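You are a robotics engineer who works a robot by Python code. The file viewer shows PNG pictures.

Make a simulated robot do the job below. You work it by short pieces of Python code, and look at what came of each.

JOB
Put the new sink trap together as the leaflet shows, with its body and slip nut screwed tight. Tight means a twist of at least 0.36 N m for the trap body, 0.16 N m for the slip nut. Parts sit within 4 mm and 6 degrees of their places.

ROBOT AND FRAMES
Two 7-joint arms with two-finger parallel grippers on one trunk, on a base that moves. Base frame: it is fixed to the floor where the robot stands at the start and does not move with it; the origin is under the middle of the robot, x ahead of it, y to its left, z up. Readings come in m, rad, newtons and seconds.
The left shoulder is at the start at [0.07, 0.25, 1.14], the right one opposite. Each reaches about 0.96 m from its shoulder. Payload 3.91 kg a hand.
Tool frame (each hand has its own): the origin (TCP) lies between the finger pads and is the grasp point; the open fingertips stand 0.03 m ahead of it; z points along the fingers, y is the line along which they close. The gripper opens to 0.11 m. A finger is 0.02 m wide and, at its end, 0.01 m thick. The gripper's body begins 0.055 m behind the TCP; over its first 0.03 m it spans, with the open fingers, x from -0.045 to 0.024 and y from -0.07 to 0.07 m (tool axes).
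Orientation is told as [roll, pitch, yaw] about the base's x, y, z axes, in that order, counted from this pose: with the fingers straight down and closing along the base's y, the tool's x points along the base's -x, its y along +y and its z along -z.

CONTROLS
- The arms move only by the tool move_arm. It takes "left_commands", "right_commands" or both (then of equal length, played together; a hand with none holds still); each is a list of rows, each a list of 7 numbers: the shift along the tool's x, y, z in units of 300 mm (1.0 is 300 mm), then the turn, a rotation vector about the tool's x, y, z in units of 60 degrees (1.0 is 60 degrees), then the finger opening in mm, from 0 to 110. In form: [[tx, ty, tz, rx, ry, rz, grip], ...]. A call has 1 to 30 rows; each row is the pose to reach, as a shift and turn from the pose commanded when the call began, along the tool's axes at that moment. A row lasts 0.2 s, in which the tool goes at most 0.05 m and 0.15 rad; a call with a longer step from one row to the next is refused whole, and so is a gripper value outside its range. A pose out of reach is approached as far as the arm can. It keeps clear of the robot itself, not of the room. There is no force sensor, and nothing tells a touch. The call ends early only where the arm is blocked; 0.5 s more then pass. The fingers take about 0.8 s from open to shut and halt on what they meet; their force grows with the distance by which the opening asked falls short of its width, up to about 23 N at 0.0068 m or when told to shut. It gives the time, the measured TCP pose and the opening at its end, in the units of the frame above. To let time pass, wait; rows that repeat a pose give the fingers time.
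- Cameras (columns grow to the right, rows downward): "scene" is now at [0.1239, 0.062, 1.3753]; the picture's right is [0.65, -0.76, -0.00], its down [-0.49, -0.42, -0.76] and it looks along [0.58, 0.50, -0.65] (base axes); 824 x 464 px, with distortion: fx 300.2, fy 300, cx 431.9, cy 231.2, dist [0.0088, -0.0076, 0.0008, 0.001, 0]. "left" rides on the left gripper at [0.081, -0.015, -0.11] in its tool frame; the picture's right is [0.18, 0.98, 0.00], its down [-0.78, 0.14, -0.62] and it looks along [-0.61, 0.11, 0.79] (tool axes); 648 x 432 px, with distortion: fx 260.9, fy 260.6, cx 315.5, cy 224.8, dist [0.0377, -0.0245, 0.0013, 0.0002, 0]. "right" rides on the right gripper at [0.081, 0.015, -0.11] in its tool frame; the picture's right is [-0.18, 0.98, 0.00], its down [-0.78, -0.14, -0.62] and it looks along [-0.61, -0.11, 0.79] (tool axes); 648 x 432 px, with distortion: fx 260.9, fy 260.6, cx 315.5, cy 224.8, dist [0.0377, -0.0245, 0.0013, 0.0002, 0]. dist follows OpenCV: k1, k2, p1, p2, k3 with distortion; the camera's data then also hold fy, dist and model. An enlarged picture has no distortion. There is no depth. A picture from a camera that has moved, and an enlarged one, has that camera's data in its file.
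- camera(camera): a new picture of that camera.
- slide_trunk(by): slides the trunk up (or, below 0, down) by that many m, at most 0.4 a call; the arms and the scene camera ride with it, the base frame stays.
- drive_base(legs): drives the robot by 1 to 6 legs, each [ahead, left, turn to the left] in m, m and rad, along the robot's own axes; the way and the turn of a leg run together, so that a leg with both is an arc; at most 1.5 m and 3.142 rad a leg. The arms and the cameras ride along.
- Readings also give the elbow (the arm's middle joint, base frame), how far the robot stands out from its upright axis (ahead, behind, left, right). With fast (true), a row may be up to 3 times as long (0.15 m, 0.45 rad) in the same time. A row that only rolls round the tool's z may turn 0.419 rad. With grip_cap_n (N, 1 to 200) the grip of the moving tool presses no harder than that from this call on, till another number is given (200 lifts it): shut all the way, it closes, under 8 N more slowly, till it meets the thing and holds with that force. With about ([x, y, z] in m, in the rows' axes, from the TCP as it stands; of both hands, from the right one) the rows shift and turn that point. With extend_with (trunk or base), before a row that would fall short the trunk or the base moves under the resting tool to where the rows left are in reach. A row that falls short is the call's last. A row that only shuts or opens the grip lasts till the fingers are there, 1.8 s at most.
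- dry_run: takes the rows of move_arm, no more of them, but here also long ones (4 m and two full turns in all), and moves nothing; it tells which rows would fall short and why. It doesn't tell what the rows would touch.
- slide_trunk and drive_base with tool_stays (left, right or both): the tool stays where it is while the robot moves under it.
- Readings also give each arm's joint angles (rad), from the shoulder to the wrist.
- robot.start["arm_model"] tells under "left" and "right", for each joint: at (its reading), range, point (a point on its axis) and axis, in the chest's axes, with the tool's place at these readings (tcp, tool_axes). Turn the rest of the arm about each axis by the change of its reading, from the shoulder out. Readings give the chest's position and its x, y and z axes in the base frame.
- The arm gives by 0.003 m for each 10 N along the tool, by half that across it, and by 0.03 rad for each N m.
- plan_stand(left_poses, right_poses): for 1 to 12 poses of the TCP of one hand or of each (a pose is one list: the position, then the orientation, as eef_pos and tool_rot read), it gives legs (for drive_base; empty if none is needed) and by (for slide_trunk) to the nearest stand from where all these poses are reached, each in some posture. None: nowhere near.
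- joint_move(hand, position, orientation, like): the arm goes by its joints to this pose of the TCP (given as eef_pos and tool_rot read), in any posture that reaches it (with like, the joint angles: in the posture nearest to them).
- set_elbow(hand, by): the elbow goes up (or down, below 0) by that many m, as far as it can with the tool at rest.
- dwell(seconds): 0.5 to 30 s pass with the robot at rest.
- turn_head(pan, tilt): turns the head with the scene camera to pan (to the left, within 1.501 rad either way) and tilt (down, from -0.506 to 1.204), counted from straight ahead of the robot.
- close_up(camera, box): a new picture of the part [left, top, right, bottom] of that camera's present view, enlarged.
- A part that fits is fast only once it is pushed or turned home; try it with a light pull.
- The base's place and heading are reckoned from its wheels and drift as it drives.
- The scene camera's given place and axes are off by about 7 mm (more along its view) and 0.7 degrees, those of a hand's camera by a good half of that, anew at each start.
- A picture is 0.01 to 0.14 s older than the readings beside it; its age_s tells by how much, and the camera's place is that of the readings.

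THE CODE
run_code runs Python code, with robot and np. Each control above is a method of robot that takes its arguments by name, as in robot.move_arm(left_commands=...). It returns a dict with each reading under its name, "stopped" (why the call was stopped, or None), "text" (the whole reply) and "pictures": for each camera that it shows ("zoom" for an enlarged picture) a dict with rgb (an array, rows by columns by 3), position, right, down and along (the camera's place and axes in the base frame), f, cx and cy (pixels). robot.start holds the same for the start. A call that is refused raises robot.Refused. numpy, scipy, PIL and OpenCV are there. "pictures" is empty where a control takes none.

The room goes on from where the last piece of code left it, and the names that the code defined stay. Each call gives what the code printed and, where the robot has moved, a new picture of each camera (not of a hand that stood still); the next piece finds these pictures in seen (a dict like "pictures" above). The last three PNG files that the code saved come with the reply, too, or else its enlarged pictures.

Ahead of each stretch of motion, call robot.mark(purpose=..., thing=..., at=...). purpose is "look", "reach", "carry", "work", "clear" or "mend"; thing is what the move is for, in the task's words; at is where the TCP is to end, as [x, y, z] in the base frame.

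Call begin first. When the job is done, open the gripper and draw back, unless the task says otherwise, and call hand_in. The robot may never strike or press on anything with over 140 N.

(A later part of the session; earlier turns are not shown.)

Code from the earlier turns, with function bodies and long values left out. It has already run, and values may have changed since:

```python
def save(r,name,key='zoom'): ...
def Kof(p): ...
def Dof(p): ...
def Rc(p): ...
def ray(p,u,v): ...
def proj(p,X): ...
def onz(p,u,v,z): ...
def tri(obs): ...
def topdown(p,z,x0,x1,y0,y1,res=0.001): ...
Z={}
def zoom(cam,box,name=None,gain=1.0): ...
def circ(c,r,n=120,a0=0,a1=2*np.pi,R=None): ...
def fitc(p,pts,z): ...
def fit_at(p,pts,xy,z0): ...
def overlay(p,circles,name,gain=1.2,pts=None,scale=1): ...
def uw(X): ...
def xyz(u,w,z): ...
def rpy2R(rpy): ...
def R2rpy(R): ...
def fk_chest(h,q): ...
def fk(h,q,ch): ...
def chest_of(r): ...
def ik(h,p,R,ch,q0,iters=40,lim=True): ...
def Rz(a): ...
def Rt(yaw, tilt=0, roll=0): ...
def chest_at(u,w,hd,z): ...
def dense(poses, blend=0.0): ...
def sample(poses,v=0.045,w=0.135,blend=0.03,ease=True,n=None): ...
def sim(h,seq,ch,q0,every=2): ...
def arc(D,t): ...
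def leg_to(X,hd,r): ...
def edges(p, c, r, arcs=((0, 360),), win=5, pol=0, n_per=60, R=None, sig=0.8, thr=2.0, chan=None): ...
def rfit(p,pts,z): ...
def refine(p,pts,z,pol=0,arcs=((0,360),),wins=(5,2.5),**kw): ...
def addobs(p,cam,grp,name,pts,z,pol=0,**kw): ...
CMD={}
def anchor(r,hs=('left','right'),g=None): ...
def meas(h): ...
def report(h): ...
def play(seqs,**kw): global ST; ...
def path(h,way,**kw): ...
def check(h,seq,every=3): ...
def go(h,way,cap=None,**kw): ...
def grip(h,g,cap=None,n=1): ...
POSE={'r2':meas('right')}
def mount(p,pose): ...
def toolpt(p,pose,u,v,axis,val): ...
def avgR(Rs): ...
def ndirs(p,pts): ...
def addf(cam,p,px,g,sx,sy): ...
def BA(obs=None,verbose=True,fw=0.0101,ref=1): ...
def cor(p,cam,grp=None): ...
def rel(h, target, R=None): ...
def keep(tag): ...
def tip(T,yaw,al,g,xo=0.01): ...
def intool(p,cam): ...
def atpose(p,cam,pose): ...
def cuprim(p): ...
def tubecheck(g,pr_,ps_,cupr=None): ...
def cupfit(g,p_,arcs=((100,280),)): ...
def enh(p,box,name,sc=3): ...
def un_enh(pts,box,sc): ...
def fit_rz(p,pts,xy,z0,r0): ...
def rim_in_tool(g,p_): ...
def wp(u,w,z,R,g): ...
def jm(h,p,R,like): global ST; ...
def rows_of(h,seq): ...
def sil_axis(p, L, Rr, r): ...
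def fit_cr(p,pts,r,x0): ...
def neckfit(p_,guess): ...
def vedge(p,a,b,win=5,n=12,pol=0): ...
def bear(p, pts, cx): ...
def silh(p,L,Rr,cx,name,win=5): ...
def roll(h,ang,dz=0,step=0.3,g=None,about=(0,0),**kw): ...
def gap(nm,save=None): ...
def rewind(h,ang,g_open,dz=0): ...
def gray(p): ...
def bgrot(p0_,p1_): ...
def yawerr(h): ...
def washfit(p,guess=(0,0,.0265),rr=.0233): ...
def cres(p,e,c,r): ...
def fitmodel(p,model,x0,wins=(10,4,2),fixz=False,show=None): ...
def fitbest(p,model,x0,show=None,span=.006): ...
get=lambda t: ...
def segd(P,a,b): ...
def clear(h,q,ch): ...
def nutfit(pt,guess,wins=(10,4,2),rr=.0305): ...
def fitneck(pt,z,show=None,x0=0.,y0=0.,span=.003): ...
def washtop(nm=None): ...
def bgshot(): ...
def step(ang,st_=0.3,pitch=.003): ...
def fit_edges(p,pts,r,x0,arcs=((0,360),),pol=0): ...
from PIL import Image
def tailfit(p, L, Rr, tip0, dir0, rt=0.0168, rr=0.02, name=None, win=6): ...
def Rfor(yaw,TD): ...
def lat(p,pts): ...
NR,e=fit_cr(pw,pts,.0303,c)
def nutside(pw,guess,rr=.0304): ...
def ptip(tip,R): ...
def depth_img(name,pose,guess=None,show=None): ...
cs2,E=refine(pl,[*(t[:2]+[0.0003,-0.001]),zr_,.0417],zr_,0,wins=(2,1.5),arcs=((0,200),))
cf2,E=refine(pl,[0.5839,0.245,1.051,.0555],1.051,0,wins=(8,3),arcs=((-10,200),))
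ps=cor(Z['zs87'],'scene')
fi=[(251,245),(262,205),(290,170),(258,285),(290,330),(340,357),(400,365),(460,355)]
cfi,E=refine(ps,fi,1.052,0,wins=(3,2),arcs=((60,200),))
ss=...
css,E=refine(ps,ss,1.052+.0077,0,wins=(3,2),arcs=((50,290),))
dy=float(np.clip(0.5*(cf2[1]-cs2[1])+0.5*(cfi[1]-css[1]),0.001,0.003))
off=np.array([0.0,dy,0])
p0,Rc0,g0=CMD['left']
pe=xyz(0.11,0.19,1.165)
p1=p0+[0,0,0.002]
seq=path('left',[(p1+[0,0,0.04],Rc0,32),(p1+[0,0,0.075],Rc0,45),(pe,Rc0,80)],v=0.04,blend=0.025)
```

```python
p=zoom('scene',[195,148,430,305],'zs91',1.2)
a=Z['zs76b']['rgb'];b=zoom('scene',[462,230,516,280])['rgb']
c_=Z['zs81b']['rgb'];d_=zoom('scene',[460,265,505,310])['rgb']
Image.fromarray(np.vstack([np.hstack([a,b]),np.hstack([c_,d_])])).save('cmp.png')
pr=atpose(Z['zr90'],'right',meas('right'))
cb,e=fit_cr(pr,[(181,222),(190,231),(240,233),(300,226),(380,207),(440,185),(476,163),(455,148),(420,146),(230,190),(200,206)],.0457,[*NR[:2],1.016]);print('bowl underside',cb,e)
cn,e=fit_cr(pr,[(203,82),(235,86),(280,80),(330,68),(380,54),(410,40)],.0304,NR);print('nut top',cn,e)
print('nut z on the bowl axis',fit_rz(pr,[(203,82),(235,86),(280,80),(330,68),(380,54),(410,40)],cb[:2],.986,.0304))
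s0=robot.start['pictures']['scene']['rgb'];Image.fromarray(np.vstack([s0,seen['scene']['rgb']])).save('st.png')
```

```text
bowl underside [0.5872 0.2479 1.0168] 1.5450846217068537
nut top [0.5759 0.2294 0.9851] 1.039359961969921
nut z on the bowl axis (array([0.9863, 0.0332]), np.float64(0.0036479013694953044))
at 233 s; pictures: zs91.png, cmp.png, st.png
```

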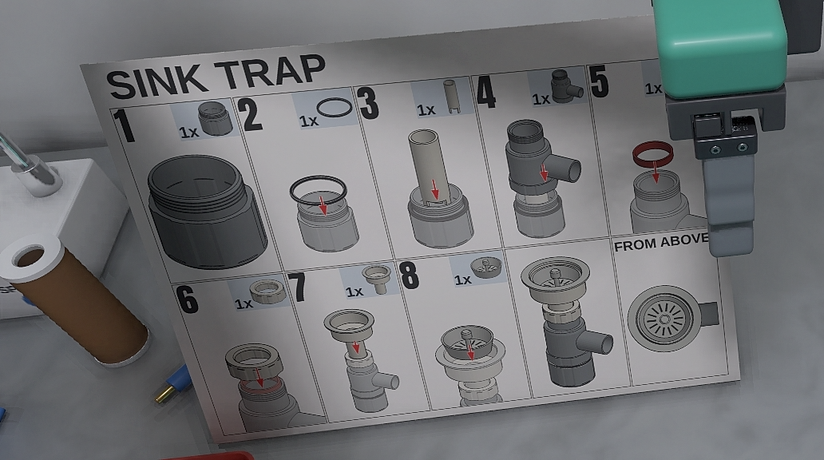

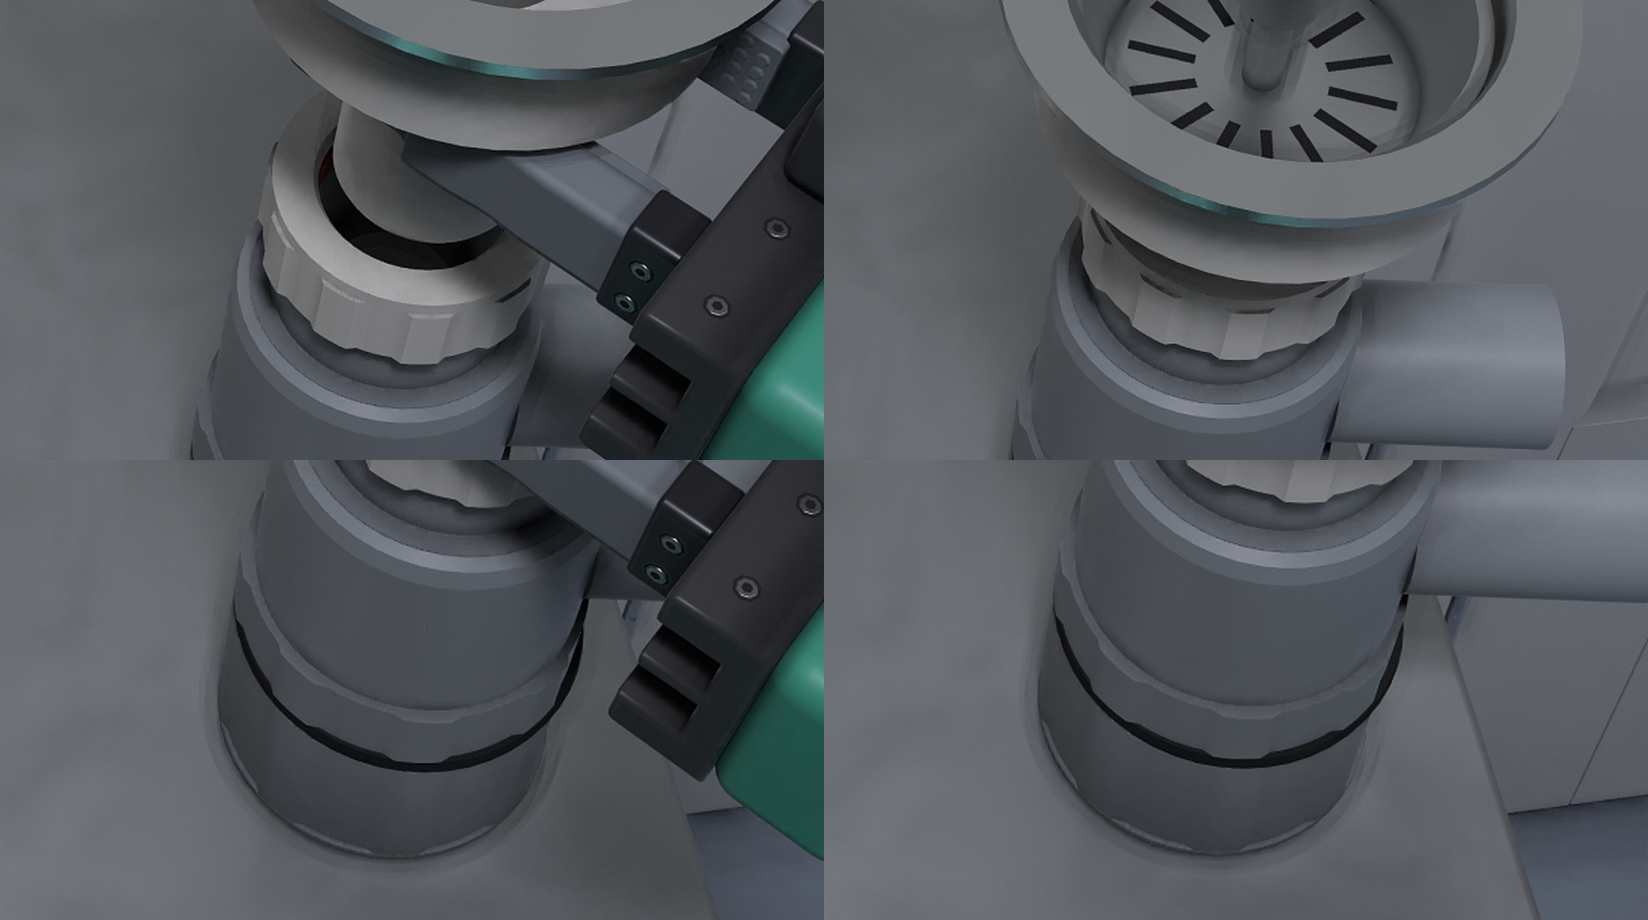

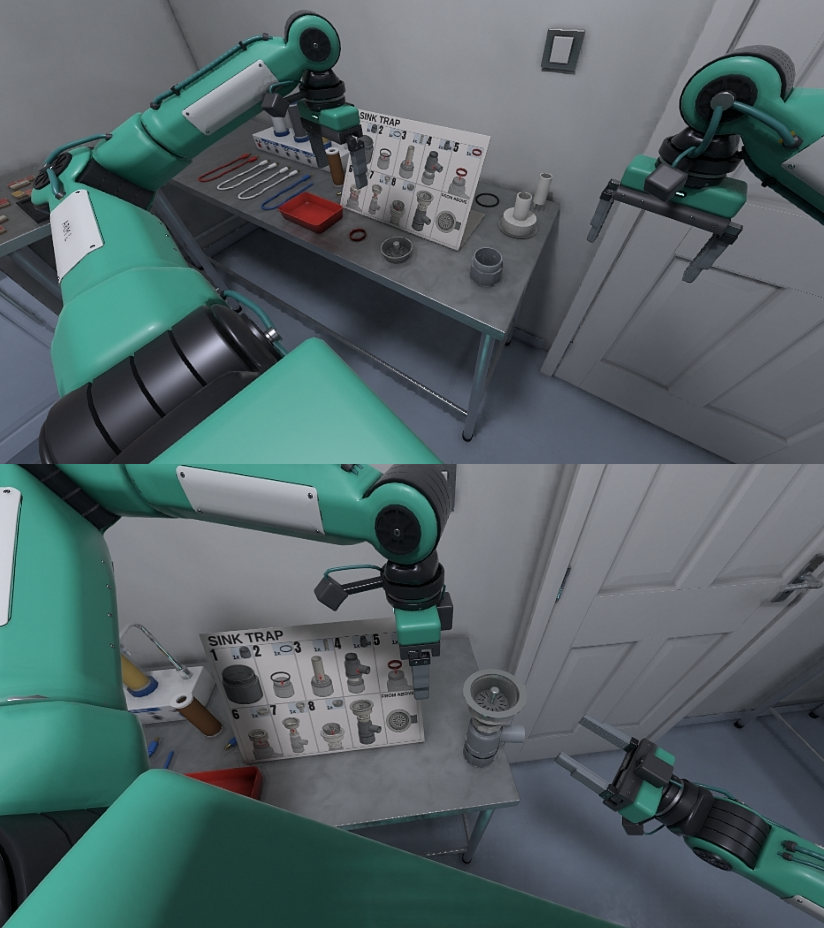

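Request:
hand_in()

```text
Handed in.
```

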